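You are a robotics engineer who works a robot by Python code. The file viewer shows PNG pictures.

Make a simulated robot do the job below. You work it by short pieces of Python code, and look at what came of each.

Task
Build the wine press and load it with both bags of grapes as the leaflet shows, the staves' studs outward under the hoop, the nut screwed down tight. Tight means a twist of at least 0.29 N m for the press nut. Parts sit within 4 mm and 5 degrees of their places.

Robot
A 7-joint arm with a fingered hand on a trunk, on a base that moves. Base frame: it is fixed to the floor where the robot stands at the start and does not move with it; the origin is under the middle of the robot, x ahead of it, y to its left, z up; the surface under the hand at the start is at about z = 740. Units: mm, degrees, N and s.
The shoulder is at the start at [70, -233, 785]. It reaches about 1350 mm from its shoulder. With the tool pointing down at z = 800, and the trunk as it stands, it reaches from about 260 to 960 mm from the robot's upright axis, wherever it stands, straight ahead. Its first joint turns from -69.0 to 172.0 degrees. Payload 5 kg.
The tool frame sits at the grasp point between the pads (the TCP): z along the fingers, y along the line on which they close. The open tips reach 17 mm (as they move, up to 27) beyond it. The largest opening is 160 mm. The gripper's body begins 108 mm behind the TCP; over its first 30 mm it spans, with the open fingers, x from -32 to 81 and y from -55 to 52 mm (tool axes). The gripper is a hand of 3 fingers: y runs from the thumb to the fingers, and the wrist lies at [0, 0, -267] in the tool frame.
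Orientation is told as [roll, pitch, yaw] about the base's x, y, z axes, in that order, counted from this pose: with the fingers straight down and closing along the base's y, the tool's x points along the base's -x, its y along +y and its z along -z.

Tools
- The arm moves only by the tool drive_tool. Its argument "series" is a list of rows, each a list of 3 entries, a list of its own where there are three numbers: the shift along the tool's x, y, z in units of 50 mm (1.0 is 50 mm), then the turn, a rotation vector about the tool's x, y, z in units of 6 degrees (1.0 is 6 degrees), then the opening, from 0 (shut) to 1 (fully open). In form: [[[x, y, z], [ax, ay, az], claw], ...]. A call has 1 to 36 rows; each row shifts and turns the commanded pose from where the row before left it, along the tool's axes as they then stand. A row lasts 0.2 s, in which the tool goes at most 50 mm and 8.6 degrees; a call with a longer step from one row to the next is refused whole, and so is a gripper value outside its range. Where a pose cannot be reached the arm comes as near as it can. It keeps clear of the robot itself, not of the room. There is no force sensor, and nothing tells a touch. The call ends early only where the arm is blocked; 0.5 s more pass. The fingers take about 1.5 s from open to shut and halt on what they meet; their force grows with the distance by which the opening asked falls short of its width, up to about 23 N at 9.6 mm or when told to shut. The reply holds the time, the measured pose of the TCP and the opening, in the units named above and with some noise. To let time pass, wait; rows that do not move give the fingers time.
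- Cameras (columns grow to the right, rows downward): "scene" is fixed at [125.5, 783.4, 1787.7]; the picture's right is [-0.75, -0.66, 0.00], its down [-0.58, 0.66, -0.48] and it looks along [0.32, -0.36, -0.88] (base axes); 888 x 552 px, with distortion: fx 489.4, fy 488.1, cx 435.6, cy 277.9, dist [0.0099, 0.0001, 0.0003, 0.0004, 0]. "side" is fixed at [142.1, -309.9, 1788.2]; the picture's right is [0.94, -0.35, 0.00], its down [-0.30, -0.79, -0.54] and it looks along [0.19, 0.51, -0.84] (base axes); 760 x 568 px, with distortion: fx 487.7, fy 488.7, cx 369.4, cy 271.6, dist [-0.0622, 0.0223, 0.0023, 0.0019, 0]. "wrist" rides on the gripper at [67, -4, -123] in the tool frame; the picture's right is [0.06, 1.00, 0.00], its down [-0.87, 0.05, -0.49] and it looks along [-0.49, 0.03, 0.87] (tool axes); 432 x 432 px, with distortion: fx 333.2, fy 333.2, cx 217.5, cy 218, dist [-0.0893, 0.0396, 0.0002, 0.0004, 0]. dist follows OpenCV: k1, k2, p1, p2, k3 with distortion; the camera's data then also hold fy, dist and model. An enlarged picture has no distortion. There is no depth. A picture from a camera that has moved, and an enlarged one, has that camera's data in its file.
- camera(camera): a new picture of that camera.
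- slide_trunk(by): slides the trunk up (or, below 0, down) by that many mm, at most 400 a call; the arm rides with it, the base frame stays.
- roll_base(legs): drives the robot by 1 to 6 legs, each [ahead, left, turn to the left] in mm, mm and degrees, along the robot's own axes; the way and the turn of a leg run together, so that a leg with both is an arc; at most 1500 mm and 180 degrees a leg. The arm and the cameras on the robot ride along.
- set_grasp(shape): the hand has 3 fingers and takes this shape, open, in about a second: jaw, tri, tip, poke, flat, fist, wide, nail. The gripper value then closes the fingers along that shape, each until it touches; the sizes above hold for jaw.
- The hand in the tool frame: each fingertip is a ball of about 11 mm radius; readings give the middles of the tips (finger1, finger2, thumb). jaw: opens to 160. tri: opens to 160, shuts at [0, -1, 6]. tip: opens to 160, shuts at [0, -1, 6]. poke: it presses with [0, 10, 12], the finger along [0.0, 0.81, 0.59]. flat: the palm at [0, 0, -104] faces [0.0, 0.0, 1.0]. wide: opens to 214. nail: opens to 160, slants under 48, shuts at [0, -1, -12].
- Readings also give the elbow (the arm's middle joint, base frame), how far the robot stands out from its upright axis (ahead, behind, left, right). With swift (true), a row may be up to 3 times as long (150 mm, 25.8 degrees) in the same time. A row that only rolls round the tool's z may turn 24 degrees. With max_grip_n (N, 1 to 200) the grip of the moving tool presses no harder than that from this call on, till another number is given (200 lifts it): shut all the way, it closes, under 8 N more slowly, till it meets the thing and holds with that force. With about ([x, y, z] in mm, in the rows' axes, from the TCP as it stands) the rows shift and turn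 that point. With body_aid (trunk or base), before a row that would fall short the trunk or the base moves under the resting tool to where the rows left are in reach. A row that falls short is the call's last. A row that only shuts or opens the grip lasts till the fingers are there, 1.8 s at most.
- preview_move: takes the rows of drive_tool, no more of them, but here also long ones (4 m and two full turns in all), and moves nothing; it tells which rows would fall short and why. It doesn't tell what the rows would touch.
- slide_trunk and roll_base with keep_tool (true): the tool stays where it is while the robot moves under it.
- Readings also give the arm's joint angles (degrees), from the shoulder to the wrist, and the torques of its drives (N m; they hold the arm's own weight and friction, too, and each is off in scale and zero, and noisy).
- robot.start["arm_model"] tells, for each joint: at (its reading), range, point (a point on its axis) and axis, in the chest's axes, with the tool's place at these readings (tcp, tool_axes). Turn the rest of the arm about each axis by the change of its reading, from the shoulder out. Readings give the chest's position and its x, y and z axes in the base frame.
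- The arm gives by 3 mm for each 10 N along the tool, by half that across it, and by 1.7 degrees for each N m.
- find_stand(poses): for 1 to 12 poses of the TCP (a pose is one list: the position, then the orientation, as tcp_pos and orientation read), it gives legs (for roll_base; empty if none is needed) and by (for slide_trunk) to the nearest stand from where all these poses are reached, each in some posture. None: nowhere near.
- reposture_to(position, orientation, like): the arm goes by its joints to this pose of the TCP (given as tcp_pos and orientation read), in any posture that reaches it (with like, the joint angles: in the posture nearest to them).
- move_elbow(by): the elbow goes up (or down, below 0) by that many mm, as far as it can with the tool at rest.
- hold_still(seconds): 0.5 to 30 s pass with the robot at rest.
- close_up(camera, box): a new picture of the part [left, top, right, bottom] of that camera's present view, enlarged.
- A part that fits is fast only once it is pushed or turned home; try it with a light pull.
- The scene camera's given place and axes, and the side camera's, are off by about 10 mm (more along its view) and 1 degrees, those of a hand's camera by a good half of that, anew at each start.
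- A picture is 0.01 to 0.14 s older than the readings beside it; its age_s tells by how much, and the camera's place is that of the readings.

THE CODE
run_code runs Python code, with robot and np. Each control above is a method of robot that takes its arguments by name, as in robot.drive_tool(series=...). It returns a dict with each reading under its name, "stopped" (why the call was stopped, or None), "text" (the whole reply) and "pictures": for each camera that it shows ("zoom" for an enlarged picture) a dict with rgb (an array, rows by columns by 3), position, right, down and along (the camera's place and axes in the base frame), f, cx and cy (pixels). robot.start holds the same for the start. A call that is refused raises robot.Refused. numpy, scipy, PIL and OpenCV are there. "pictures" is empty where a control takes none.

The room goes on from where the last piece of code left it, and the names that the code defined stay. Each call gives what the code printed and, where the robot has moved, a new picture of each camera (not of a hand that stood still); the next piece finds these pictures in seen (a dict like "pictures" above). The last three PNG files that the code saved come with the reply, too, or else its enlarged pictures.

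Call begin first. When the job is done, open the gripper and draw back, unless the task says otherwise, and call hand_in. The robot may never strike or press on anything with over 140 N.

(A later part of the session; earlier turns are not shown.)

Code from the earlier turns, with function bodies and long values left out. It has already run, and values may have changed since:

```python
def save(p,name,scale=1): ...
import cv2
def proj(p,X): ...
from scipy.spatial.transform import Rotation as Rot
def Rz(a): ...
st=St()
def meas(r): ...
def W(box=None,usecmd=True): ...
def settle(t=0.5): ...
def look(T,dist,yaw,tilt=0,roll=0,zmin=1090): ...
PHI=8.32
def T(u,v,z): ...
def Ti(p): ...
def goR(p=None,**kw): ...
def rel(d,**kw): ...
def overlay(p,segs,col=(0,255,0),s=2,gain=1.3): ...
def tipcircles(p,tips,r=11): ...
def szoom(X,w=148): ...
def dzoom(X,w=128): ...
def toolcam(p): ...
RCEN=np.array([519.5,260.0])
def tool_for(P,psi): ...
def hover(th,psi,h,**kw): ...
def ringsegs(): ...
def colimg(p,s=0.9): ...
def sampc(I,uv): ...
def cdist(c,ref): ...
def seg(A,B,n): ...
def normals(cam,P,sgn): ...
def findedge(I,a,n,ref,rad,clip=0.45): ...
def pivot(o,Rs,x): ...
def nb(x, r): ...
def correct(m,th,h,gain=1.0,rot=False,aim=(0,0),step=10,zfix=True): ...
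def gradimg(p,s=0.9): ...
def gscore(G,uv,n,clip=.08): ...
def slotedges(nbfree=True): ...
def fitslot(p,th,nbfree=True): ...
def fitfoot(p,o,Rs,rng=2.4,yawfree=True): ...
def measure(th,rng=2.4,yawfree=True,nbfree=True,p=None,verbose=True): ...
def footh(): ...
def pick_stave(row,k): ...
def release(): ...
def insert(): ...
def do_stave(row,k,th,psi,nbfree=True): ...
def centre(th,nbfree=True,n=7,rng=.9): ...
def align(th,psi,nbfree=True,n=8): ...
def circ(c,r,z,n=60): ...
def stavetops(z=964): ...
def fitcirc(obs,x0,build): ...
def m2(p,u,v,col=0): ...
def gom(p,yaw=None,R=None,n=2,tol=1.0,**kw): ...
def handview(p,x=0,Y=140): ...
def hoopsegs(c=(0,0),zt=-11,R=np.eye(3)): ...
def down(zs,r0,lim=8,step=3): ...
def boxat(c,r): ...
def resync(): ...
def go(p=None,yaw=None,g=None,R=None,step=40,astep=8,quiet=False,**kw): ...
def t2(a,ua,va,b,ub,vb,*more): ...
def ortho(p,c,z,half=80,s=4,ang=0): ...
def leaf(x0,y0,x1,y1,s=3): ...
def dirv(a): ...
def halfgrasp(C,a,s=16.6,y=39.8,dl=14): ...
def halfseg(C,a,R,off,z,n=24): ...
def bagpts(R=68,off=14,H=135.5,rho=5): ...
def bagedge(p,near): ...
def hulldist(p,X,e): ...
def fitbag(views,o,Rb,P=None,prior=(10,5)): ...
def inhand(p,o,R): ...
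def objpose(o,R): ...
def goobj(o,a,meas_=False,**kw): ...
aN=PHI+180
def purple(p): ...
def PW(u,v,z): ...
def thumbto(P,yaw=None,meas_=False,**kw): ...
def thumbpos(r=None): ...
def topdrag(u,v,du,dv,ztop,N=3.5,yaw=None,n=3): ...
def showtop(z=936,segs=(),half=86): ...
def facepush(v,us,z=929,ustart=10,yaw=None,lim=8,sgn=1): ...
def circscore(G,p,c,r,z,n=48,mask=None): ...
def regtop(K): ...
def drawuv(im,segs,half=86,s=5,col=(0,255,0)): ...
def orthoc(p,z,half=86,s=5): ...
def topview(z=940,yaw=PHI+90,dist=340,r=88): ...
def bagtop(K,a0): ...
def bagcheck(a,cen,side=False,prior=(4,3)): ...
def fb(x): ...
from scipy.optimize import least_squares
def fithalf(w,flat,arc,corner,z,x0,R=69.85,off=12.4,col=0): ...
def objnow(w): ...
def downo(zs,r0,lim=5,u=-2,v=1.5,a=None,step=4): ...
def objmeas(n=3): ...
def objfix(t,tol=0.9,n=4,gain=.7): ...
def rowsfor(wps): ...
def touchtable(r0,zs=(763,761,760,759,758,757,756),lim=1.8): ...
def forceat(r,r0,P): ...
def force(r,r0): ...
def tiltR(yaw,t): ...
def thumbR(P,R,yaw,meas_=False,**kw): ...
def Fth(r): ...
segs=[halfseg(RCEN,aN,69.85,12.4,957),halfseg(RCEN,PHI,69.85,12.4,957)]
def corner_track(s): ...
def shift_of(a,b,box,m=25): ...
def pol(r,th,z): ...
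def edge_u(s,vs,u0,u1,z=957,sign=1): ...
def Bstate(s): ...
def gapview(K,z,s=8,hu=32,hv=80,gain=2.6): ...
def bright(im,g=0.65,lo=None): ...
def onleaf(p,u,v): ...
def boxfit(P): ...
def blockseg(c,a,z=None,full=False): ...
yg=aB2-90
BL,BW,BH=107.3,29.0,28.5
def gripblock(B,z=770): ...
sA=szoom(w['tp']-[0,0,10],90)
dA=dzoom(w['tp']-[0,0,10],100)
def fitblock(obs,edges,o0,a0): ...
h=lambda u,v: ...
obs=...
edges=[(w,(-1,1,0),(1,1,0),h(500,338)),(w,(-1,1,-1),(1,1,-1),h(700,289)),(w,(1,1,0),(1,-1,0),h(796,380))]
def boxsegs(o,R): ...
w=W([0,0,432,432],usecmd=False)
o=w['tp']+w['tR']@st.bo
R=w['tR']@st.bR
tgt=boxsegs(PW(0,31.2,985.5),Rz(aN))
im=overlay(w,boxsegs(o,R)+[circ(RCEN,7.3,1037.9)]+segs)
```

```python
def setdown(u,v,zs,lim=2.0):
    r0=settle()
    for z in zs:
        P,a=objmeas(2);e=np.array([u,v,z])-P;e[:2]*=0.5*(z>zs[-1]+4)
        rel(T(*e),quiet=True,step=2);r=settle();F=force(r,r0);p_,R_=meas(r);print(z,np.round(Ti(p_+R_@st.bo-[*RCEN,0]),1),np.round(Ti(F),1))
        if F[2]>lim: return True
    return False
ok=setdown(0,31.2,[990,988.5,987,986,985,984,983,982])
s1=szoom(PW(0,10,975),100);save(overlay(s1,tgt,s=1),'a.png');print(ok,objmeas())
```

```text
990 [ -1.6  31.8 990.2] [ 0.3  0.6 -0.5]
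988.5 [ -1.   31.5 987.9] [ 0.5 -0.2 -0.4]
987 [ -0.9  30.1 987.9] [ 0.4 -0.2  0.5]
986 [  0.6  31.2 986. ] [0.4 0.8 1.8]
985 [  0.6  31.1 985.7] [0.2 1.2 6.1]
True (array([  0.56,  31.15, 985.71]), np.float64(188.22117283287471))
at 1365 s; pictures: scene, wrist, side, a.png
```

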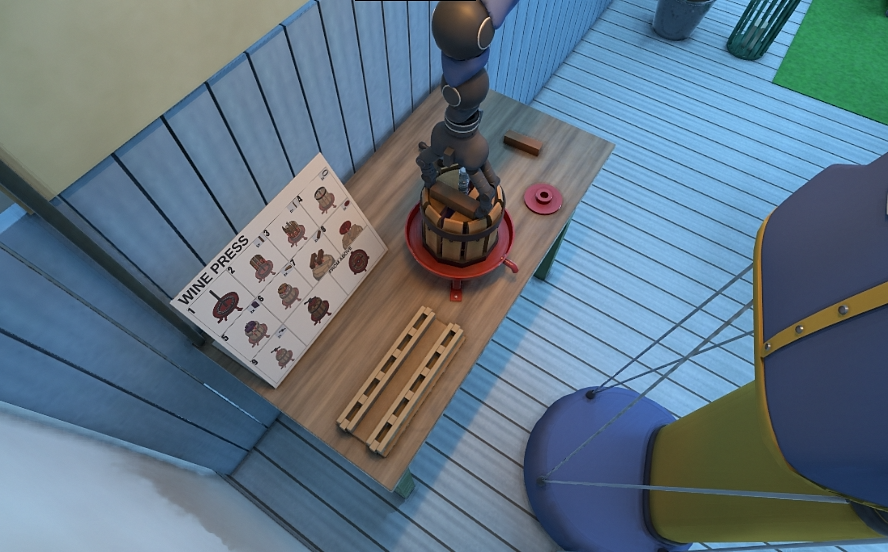

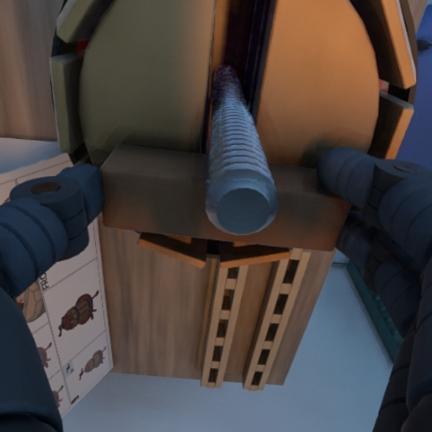

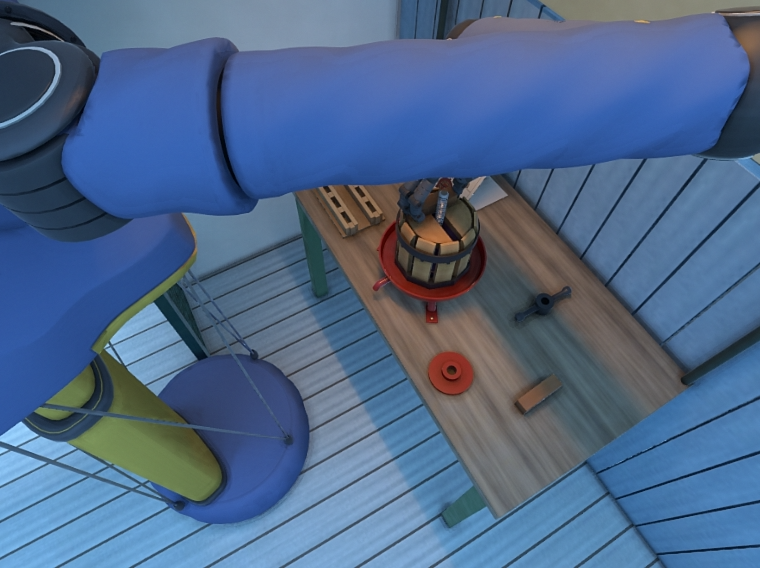

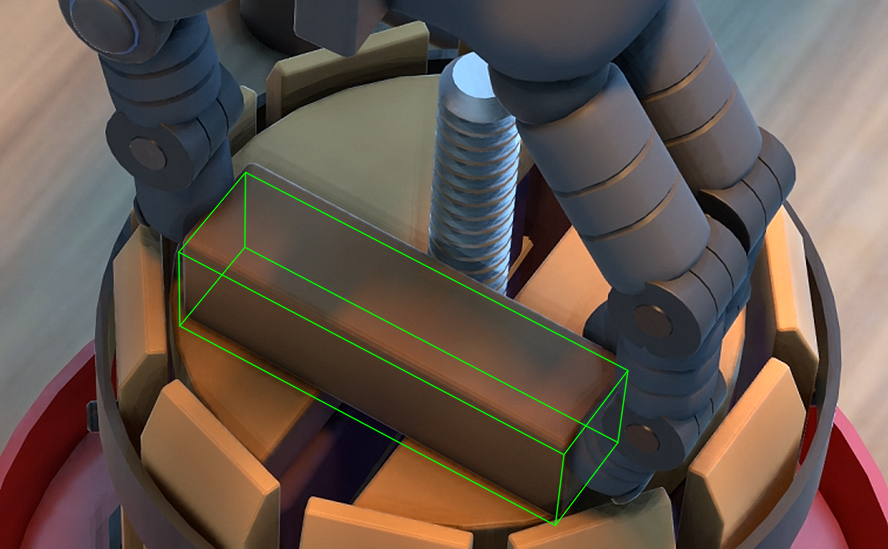

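```python
rel([0,0,0.8],quiet=True)
r=goR(g=0.8,quiet=True,max_grip_n=200);r=settle();print(r['opening'])
rel([0,0,30],step=8,quiet=True);rel([0,0,100],step=30,quiet=True);goR(g=1,quiet=True)
K=topview(985)
tg=[boxsegs(PW(0,sv*31.2,985.7),Rz(PHI))[0] for sv in (1,-1)]
im=orthoc(K,985.7);drawuv(im,tg);save(im,'a.png')
im=orthoc(K,957);drawuv(im,segs);save(im,'b.png')
```

```text
127.9
reg [1.61 0.75 0.5 ]
at 1373 s; pictures: scene, wrist, side, a.png, b.png
```

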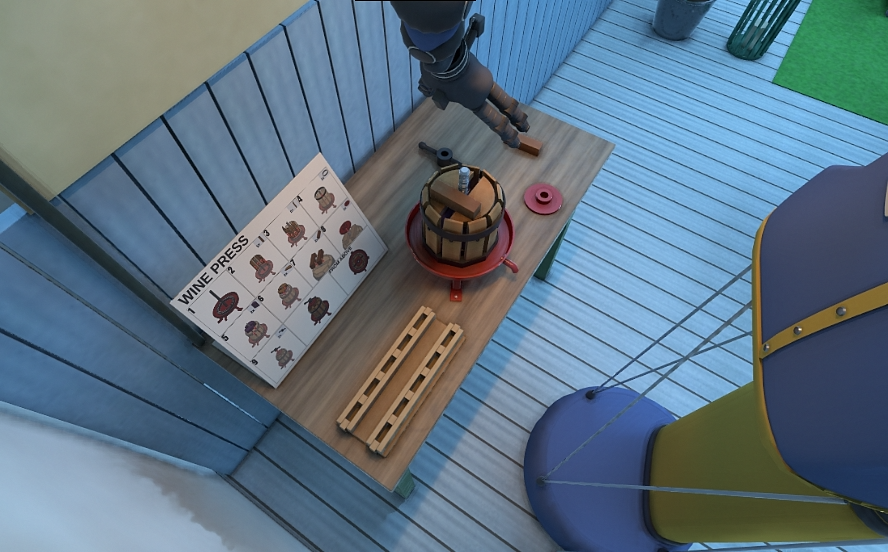

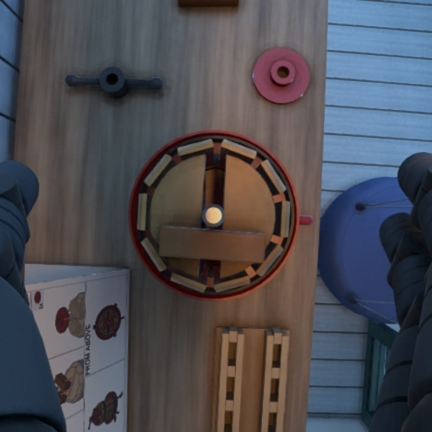

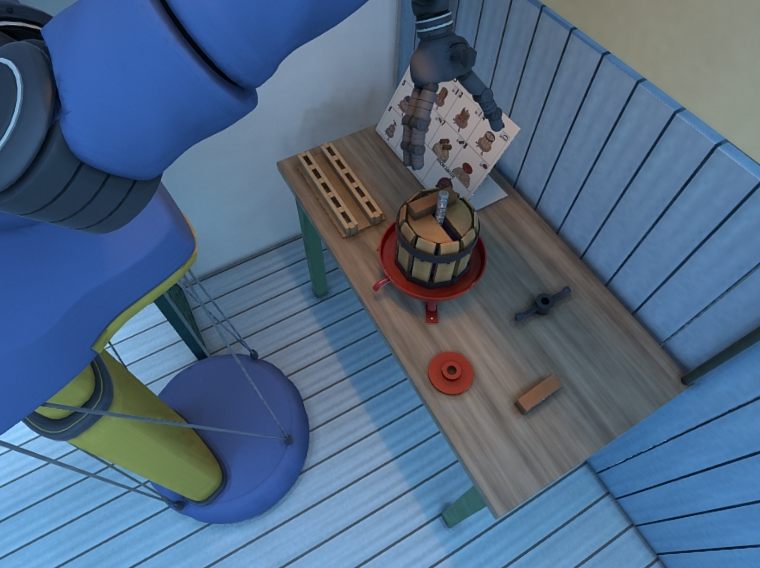

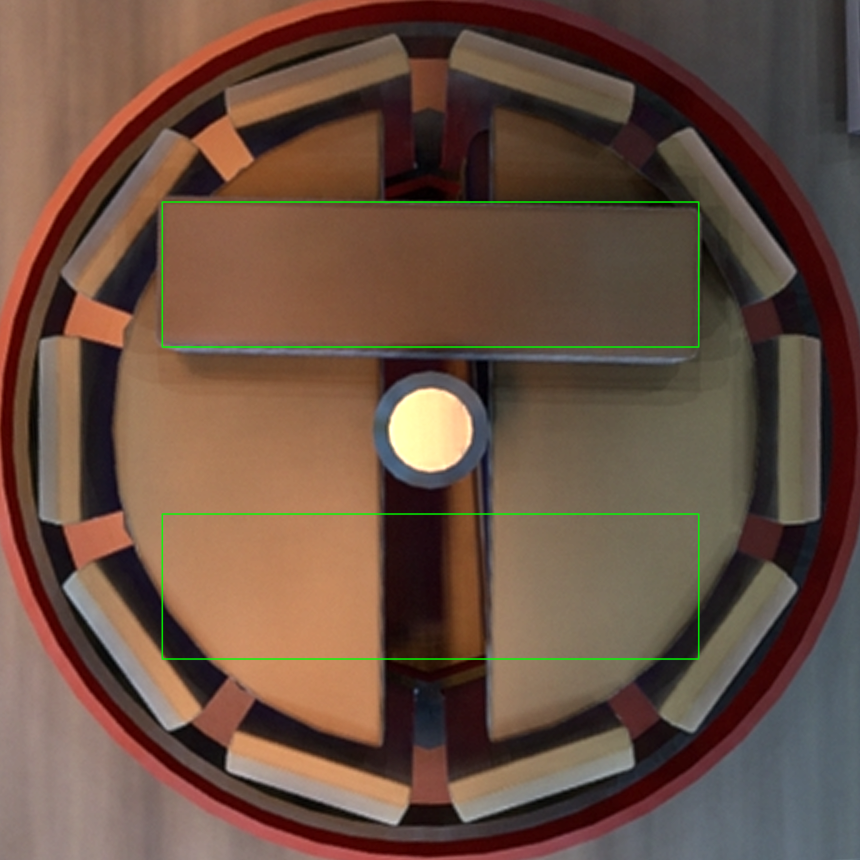

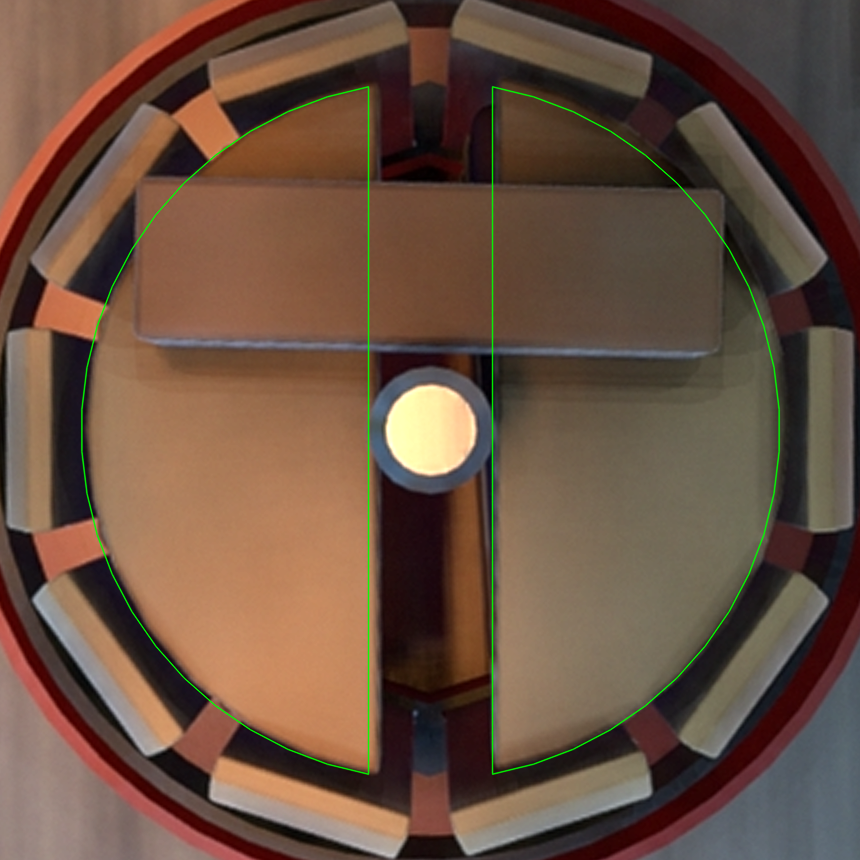

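```python
go([560,150,1120],98.3)
d=Rz(-25.2)@np.array([12.8+5,-108.1-40,0])
r=robot.roll_base(legs=[[float(d[0]),float(d[1]),0]],keep_tool=True);print(r['text']);resync()
r=robot.slide_trunk(by=-60,keep_tool=True);resync()
go([580,-40,1100],100)
B1=np.array([605.7,-123.7,768.5])
go([600,-110,930],102.5)
look(B1,250,102.5,10,0,zmin=880)
wa=W(boxat(B1,70),usecmd=False)
save(overlay(wa,boxsegs(B1,Rz(12.5))),'a.png')
```

```text
go [ 560.  150. 1120.] 98.3 err [-0.6 -4.4  0.2] [ 0.03 -0.2  -0.2 ] open 159.0 q [ 126   56 -142  122  -62    5  -14]
t: 1378.1
tcp_pos: [556.9, 145.8, 1121.0]
orientation: [-0.1, 0.1, 98.1]
opening: 159.0
shape: jaw
fingertips: [[14.2, 90.4, 6.3], [-15.6, 90.7, 7.0], [0.1, -91.5, 4.9]]
joint angles: [118.9, 40.7, -134.6, 119.8, -58.6, 6.7, -0.4]
joint torques: [39.54, -7.34, 16.08, 1.93, 0.16, 0.38, 0.15]
elbow: [519.9, -216.6, 1703.1]
trunk travel left (down, up): [-900.0, 40.0]
robot x, y, heading: [-151.9, 103.1, 25.3]
stands out: [763.0, 280.0, 280.0, 684.0]
chest position: [-142.7, 102.5, 1510.4]
chest axes: [[0.9051, 0.4252, -0.0043], [-0.4252, 0.9051, 0.0044], [0.0057, -0.0022, 1.0]]
go [ 580.  -40. 1100.] 100 err [-1.3  2.3 -2.7] [0. 0. 0.] open 159.0 q [ 125   64 -133  123  -73    6  -20]
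go [ 600. -110.  930.] 102.5 err [-0.4  1.4 -2. ] [-0.13 -0.34  0.2 ] open 159.0 q [ 102   70 -128  114  -65   -7  -36]
go [ 617.49 -159.86  880.  ] 102.5 err [ 0.51  3.86 -2.7 ] [0.17 0.14 0.18] open 159.0 q [  94   67 -125  108  -67  -14  -37]
at 1386 s; pictures: scene, wrist, side, a.png
```

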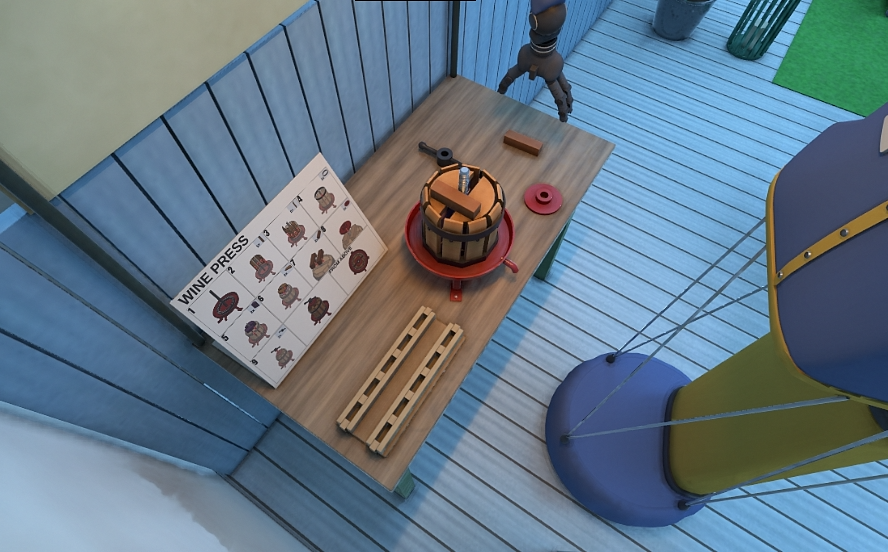

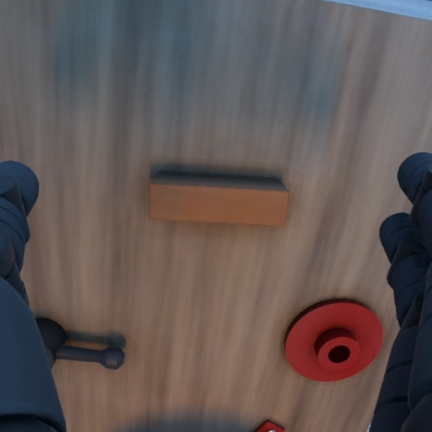

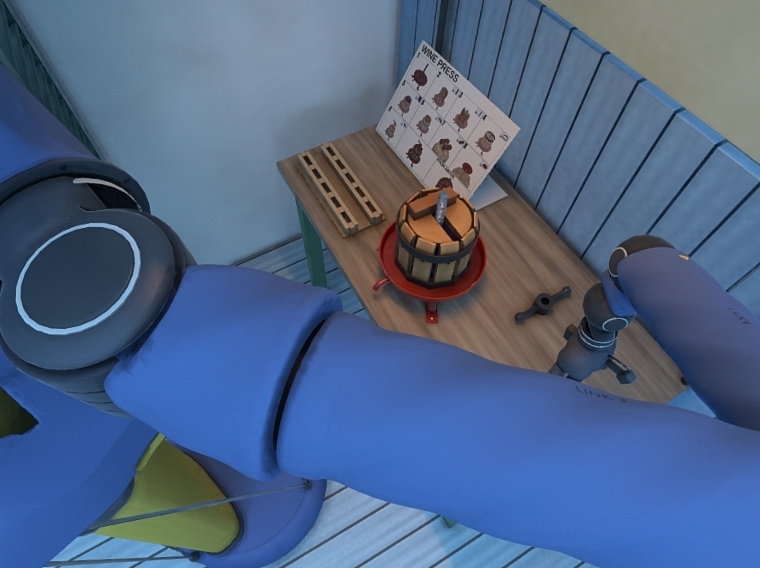

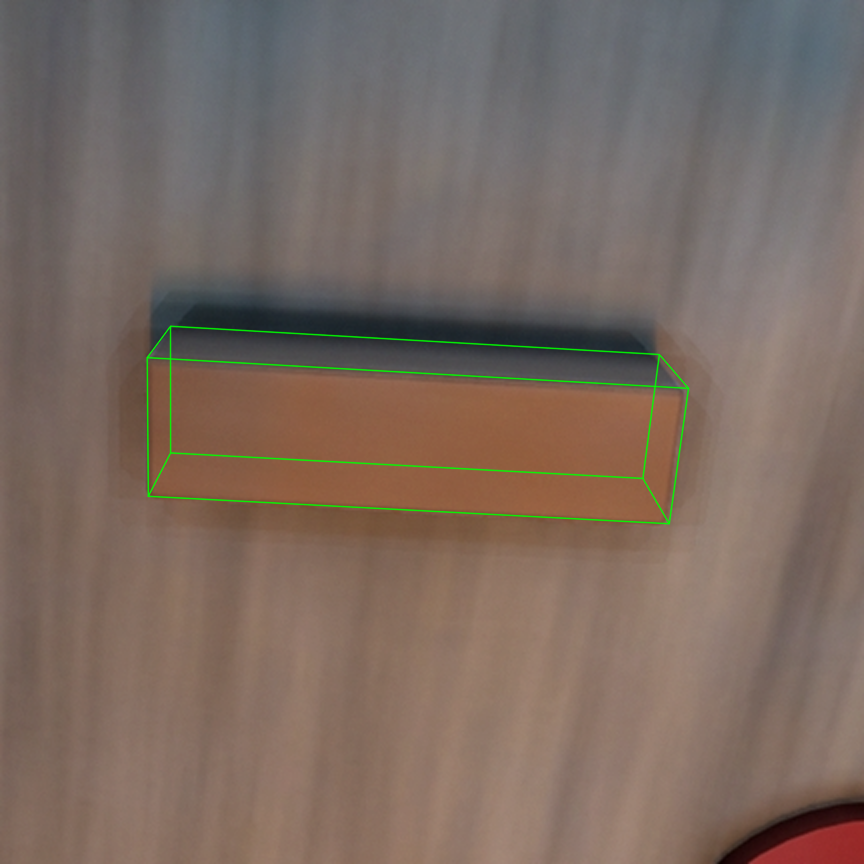

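```python
B1=B1+[0,0.3,0]
go([B1[0],B1[1],850],102.4,g=0.8)
r=gom([B1[0],B1[1],785],102.4)
r=gom([B1[0],B1[1],770],step=5,n=3,tol=0.7)
w=W([40,40,400,400],usecmd=False)
save(overlay(w,boxsegs(B1,Rz(12.4))+tipcircles(w,r['fingertips'],10.5)),'a.png');print(w['tR'].T@(B1-w['tp']),r['fingertips'])
```

```text
go [ 605.7 -123.4  850. ] 102.4 err [ 3.1  0.9 -2.2] [-0.49 -0.11  0.1 ] open 136.9 q [  88   69 -120  107  -59  -11  -42]
at [606.6, -124.0, 784.9] [0.0, 0.0, 102.4] open 126.0 q [  83   67 -122  103  -53  -11  -43]
at [605.3, -124.1, 770.5] [0.0, 0.0, 102.4] open 126.0 q [  82   66 -122  102  -52  -12  -44]
[-1.74  0.14  1.92] [[14.7, 73.6, 7.2], [-15.4, 75.2, 5.6], [-0.1, -76.8, 5.0]]
at 1393 s; pictures: scene, wrist, side, a.png
```

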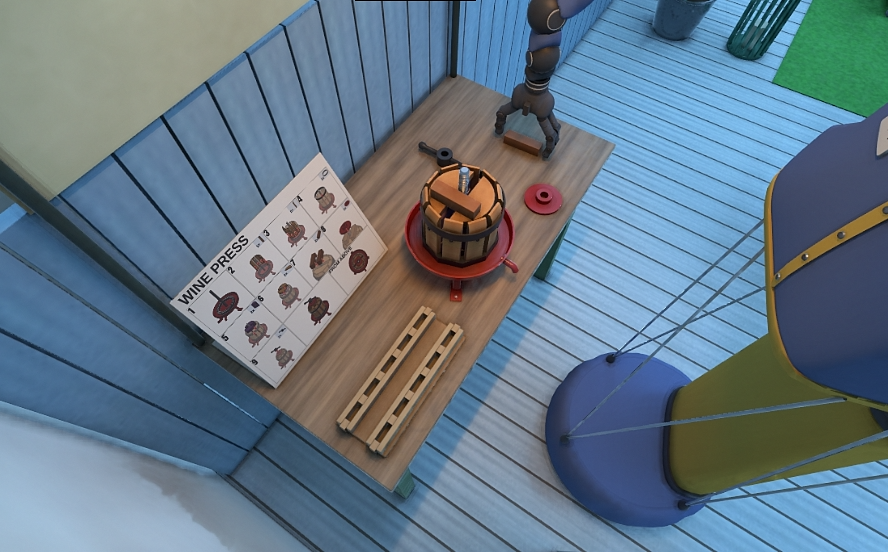

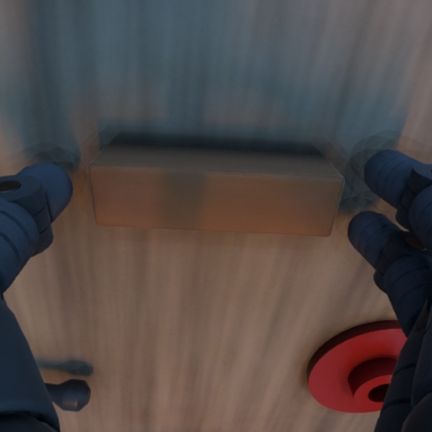

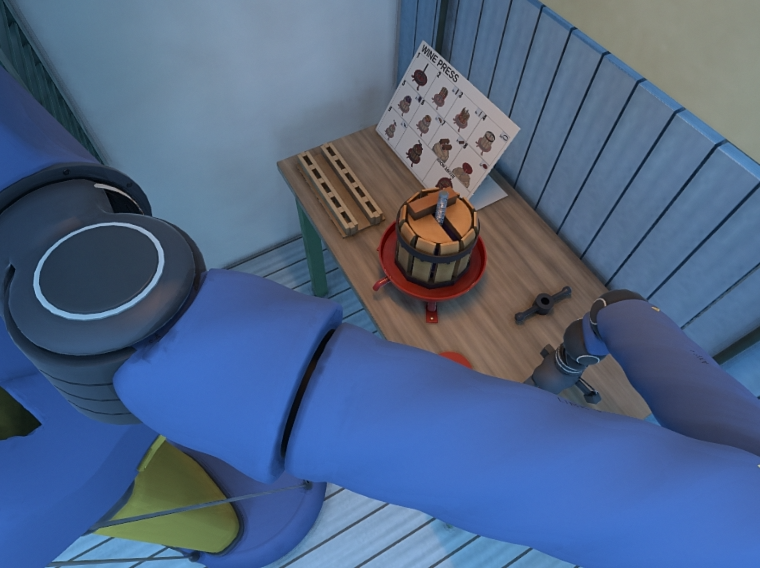

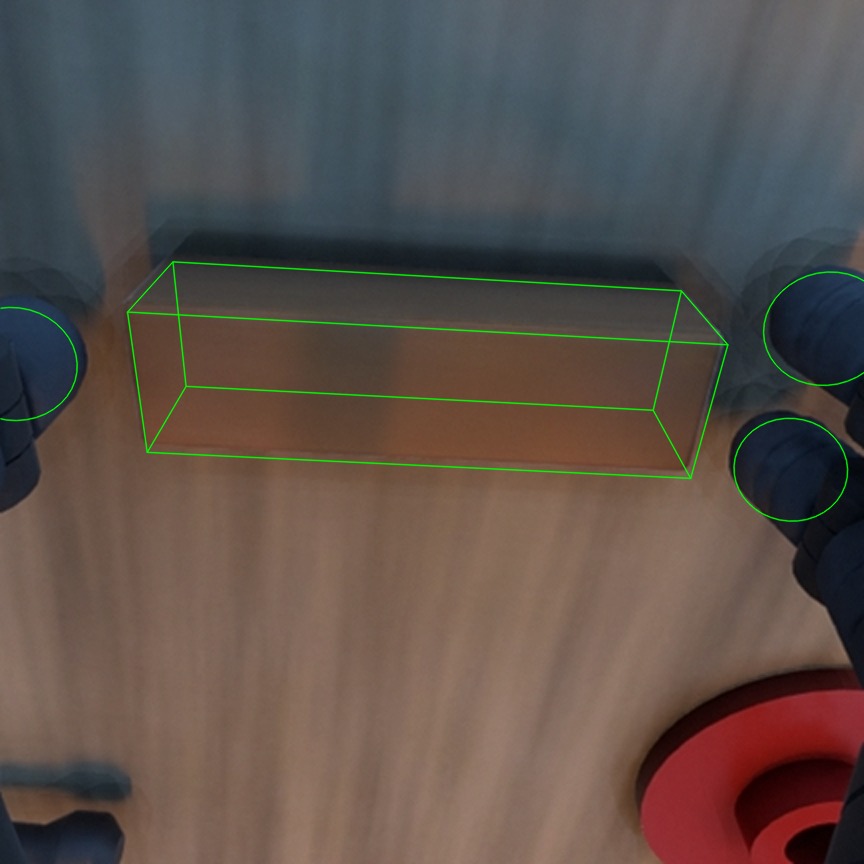

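```python
rel(dirv(102.4)*1.6,quiet=True);r0=settle();print(r0['tcp_pos'])
for g in [0.74,0.70,0.66,0.62,0.585]:
    r=goR(g=g,quiet=True,max_grip_n=14);r=settle();print(g,r['opening'],r['fingertips'],r['tcp_pos'],force(r,r0))
rel([0,0,8],step=4,quiet=True);rel([0,0,22],step=8,quiet=True);r=settle();print(r['opening'],r['fingertips'],force(r,r0))
w=W([70,70,370,370],usecmd=False)
save(bright(cv2.resize(w['rgb'],None,fx=2,fy=2,interpolation=cv2.INTER_CUBIC),0.8),'a.png')
```

```text
[604.6, -122.6, 771.2]
0.74 117.4 [[14.4, 68.9, 7.4], [-15.5, 69.1, 5.5], [0.3, -71.3, 5.4]] [604.6, -122.6, 771.2] [ 0.13 -0.19  0.55]
0.7 111.5 [[15.3, 65.6, 6.0], [-15.1, 67.0, 7.2], [-0.3, -68.6, 5.1]] [604.6, -122.6, 771.2] [-0.26 -0.24  1.  ]
0.66 104.7 [[15.3, 62.6, 6.4], [-14.6, 61.5, 5.3], [-0.4, -63.7, 5.6]] [605.0, -122.3, 771.5] [-0.61 -0.76  1.62]
0.62 100.6 [[15.3, 62.6, 6.4], [-14.9, 58.5, 7.2], [0.0, -62.8, 4.9]] [605.1, -122.3, 771.4] [0.26 0.2  0.28]
0.585 97.1 [[14.1, 66.1, 6.3], [-14.7, 54.9, 7.0], [0.7, -59.6, 5.7]] [605.1, -122.3, 771.3] [-0.83 -0.53  0.92]
96.7 [[15.2, 65.0, 6.0], [-14.7, 54.9, 7.0], [0.3, -61.1, 5.1]] [-1.03 -2.37  2.71]
at 1404 s; pictures: scene, wrist, side, a.png
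```

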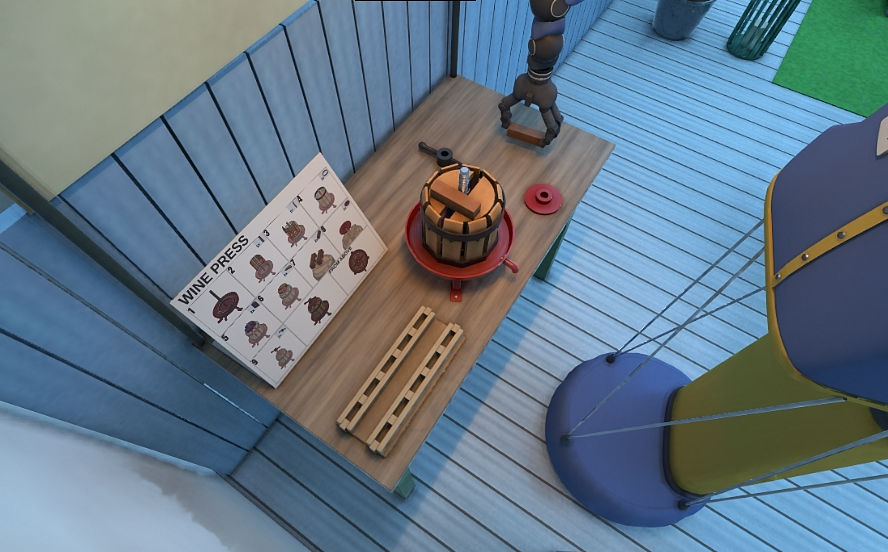

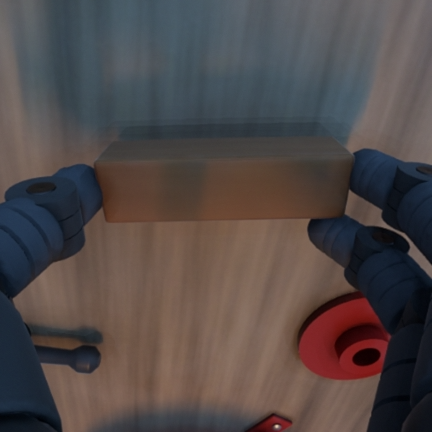

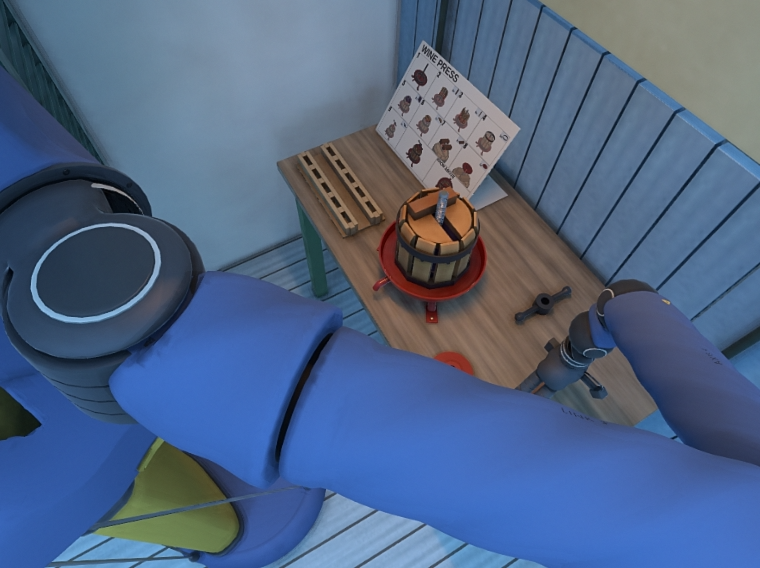

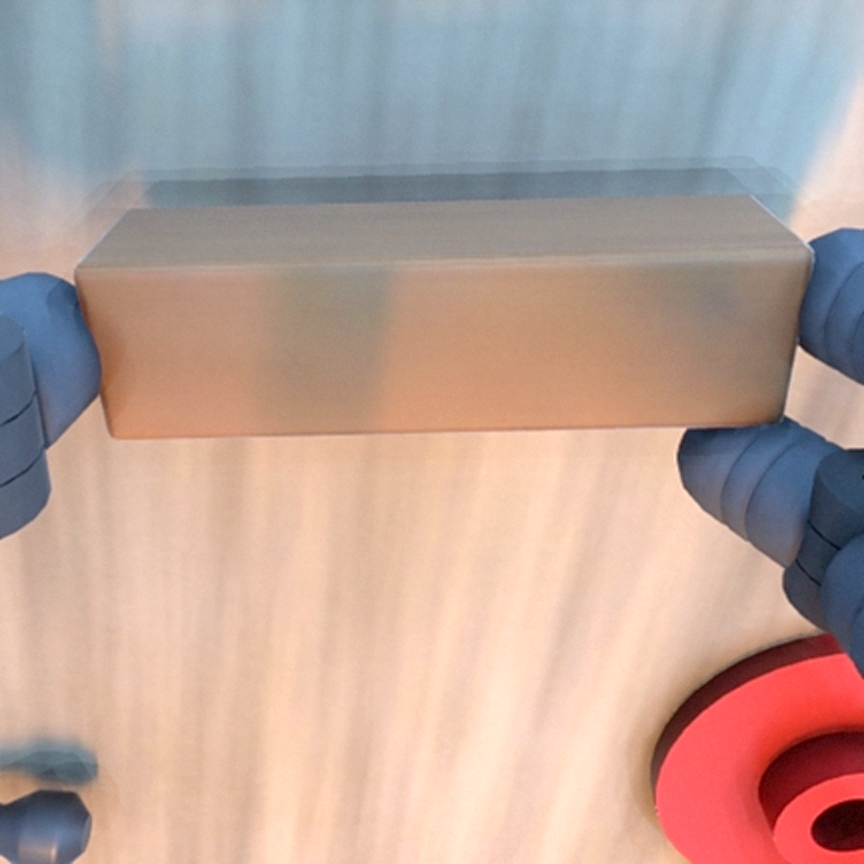

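```python
r=goR(g=0.53,quiet=True);r=settle();print(r['fingertips'])
rel([0,0,100],step=20,quiet=True)
go([590,40,1085],98.3,step=25);go([545,150,1085],98.3,step=25);settle()
w=W([70,70,370,370],usecmd=False);print(st.last['fingertips'])
save(bright(cv2.resize(w['rgb'],None,fx=2,fy=2,interpolation=cv2.INTER_CUBIC),0.8),'a.png')
sA=szoom(w['tp']-[0,0,10],90);save(sA,'b.png')
```

```text
[[15.2, 65.0, 6.0], [-15.1, 51.3, 7.1], [-0.4, -59.5, 5.3]]
go [ 590.   40. 1085.] 98.3 err [ 0.2  0.8 -0.9] [-0.07 -0.21  0.3 ] open 93.4 q [ 111   58 -119  119  -76    4  -14]
go [ 545.  150. 1085.] 98.3 err [-0.6  2.7 -0.7] [-0.17 -0.23  0.3 ] open 93.4 q [ 109   46 -116  121  -74    4   -1]
[[15.2, 65.0, 6.0], [-15.1, 51.3, 7.1], [-0.4, -59.5, 5.3]]
at 1411 s; pictures: scene, wrist, side, a.png, b.png
```

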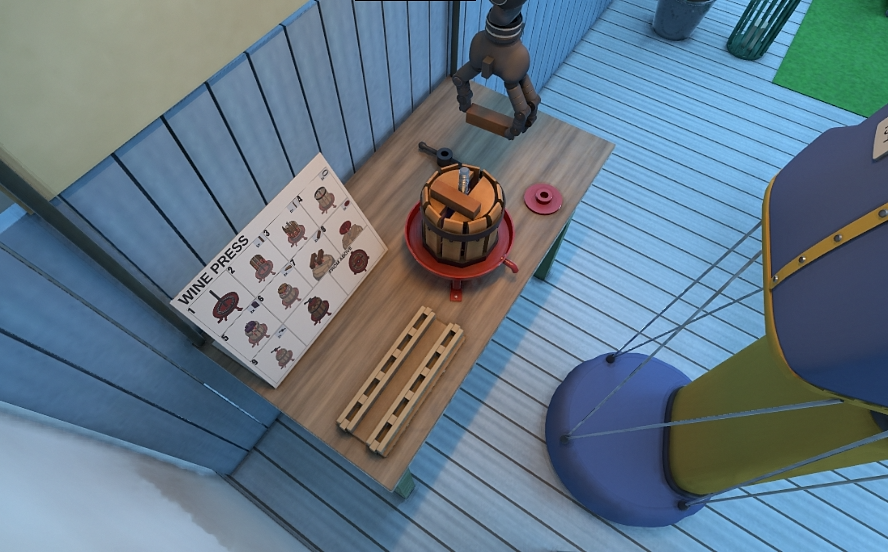

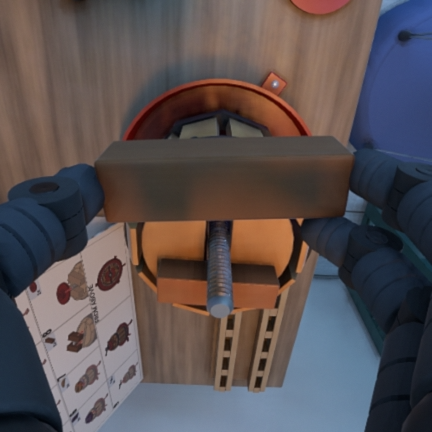

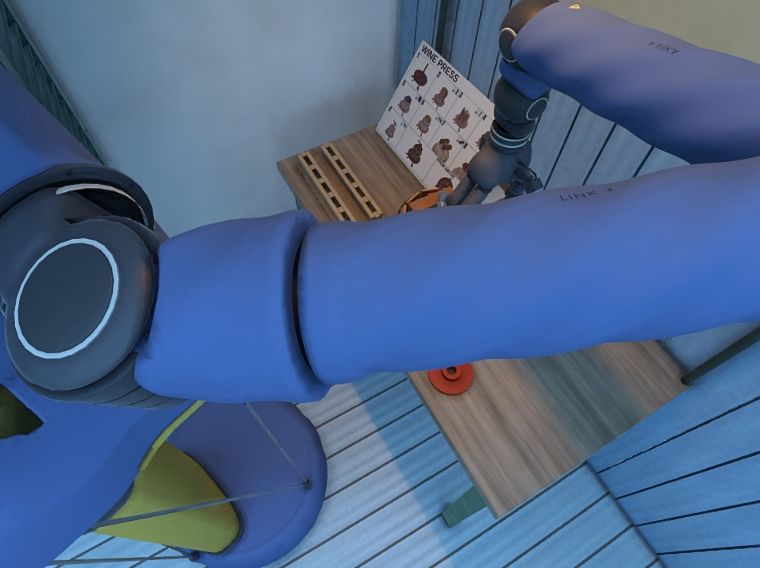

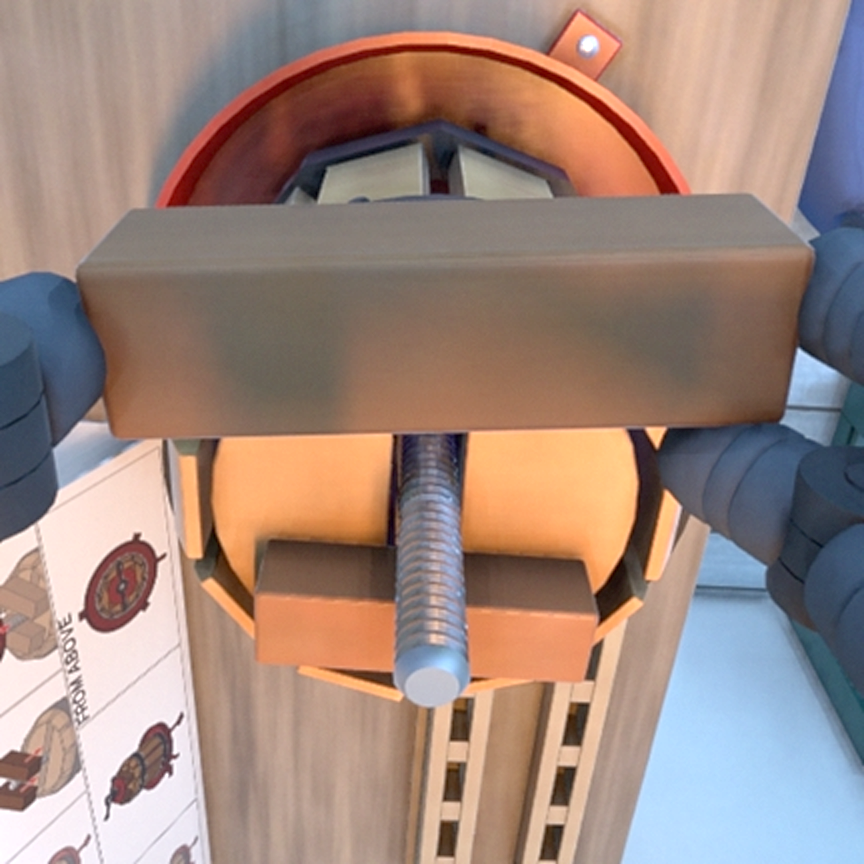

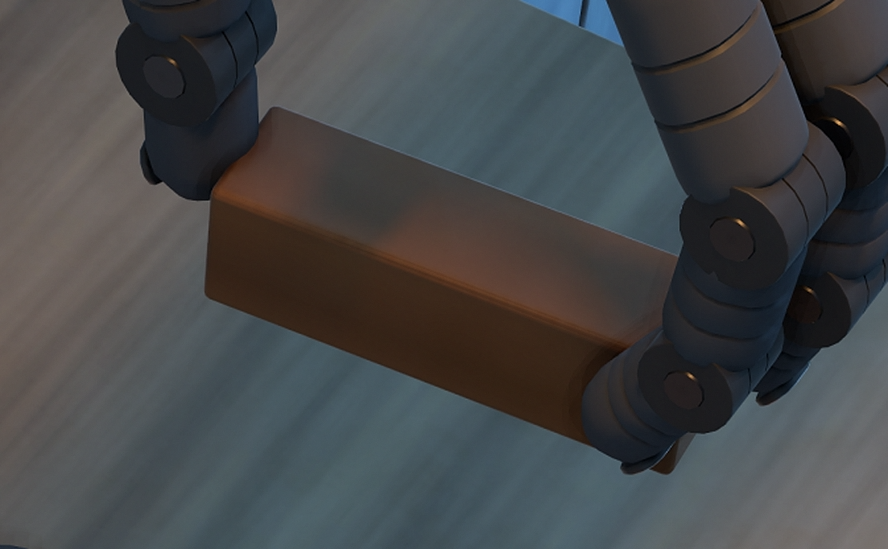

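```python
obs=[(w,(-1,1,0),h(76,268)),(w,(-1,-1,0),h(112,439)),(w,(1,-1,0),h(782,423)),(w,(1,1,0),h(815,251)),(w,(-1,1,-1),h(130,209)),(w,(1,1,-1),h(753,194)),
(sA,(-1,1,0),(273,105)),(sA,(-1,-1,0),(210,193)),(sA,(-1,-1,-1),(204,295)),(sA,(1,-1,-1),(669,476))]
o,R=fitblock(obs,[],w['tp'],192)
st.bo,st.bR=inhand(w,o,R);print(st.bo,st.bR)
print('tips in block frame',[np.round(st.bR.T@(np.array(t)-st.bo),1) for t in st.last['fingertips']])
goobj(PW(0,-36,1080),aN,meas_=True)
r0=goobj(PW(0,-33,1030),aN,meas_=True,step=12)
r0=goobj(PW(0,-31.5,1000),aN,meas_=True,step=8)
objfix([0,-31.2,992],tol=0.9,gain=.55)
w=W([0,0,432,432],usecmd=False);o=w['tp']+w['tR']@st.bo;R=w['tR']@st.bR
im=overlay(w,boxsegs(o,R)+[circ(RCEN,7.3,1037.9),tg[0]]+segs);save(im,'a.png')
save(overlay(szoom(PW(0,0,975),100),tg,s=1),'b.png')
```

```text
[ 543.   146.6 1081.3   -0.4    0.1    1.4    2.8   -5.3] [-0.1 -0.   0.3 -0.  -0.1  0.1  0.  -0.1 -0.2  0.   0.1  0.  -0.  -0.2  0.2 -0.1 -0.1  0.3 -0.1 -0.   0.1 -0.2]
[5.05 2.8  3.53] [[ 0.08  1.   -0.  ]
 [ 1.   -0.08 -0.  ]
 [-0.   -0.   -1.  ]]
tips in block frame [array([62.8,  4.9, -2.8]), array([ 46.6, -24.2,  -3.7]), array([-62.5,  -0.2,  -1.5])]
at [527.8, 230.0, 1084.2] [-0.3, -0.2, 93.8] open 93.4 q [ 107   38 -114  118  -72    5    9]
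at [526.8, 232.7, 1035.2] [-0.3, -0.2, 93.8] open 93.3 q [ 103   38 -115  117  -70    1    9]
at [526.2, 233.9, 1004.9] [-0.3, -0.2, 93.8] open 93.3 q [ 101   37 -116  116  -69   -1    8]
obj [  -0.4  -31.6 1001.3] 188.6
obj [  0.6 -31.7 996.7] 188.6
obj [  0.9 -31.1 993.7] 188.6
obj [  1.  -32.2 993.4] 188.6
at 1427 s; pictures: scene, wrist, side, a.png, b.png
```

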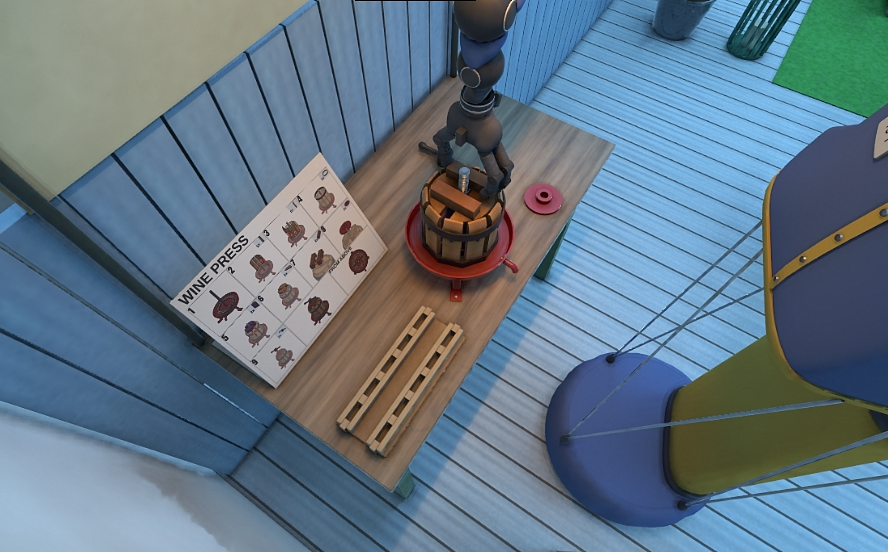

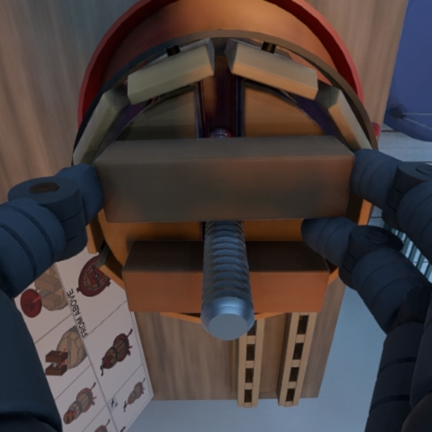

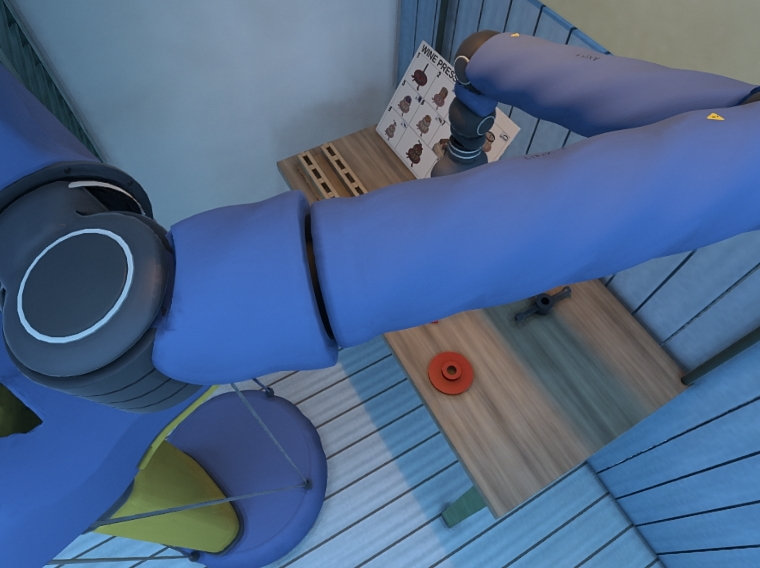

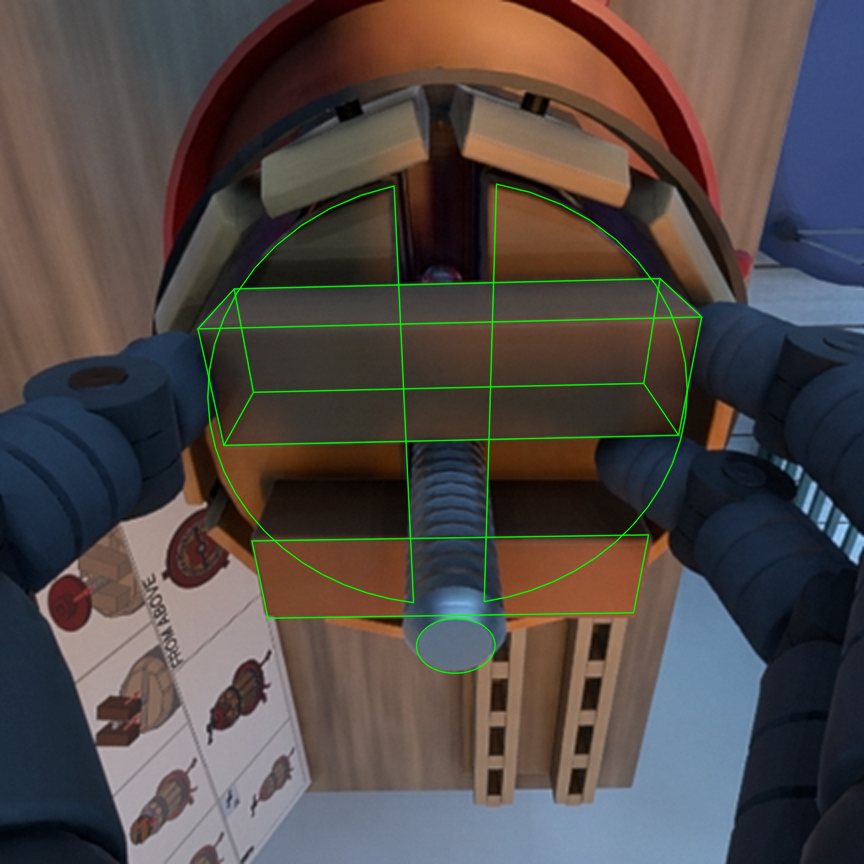

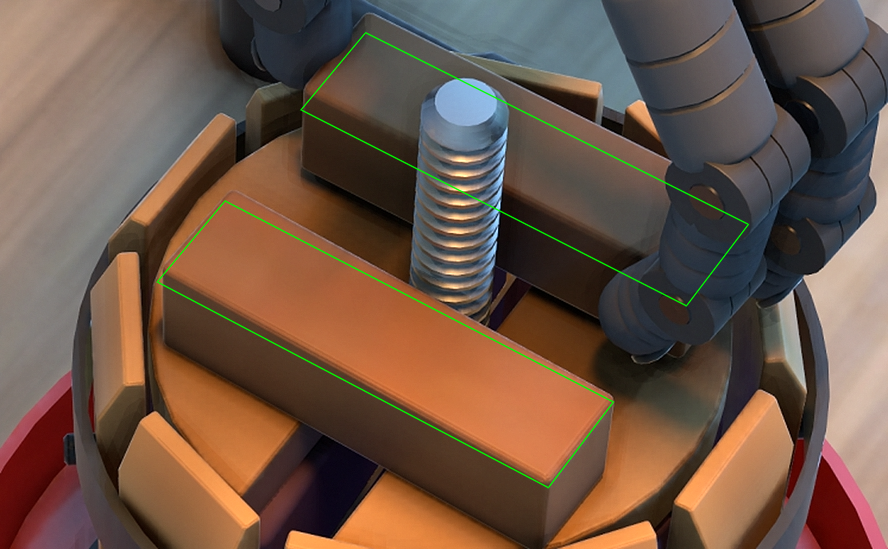

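```python
ok=setdown(0,-31.2,[990,988.5,987,986,985,984,983,982],lim=1.7);print(ok,objmeas())
assert ok
rel([0,0,0.6],quiet=True)
r=goR(g=0.8,quiet=True,max_grip_n=200);r=settle();print(r['opening'])
rel([0,0,30],step=8,quiet=True);rel([0,0,100],step=30,quiet=True);goR(g=1,quiet=True)
K=topview(985)
im=orthoc(K,985.7);drawuv(im,tg);save(im,'a.png')
im=orthoc(K,957);drawuv(im,segs);save(im,'b.png')
```

```text
990 [ -0.5 -29.9 990.2] [-0.2 -0.3 -0.2]
988.5 [  0.9 -31.4 989.9] [ 0.4 -0.1 -0.7]
987 [ -1.5 -31.4 986.8] [0.6 0.3 1.1]
986 [ -1.5 -31.5 986.8] [0.2 0.  1.7]
985 [ -0.4 -30.4 986.3] [ 0.2 -0.6  6.2]
True (array([ -0.43, -30.28, 986.26]), np.float64(188.74098912046557))
128.4
reg [1.02 0.5  1.  ]
at 1444 s; pictures: scene, wrist, side, a.png, b.png
```

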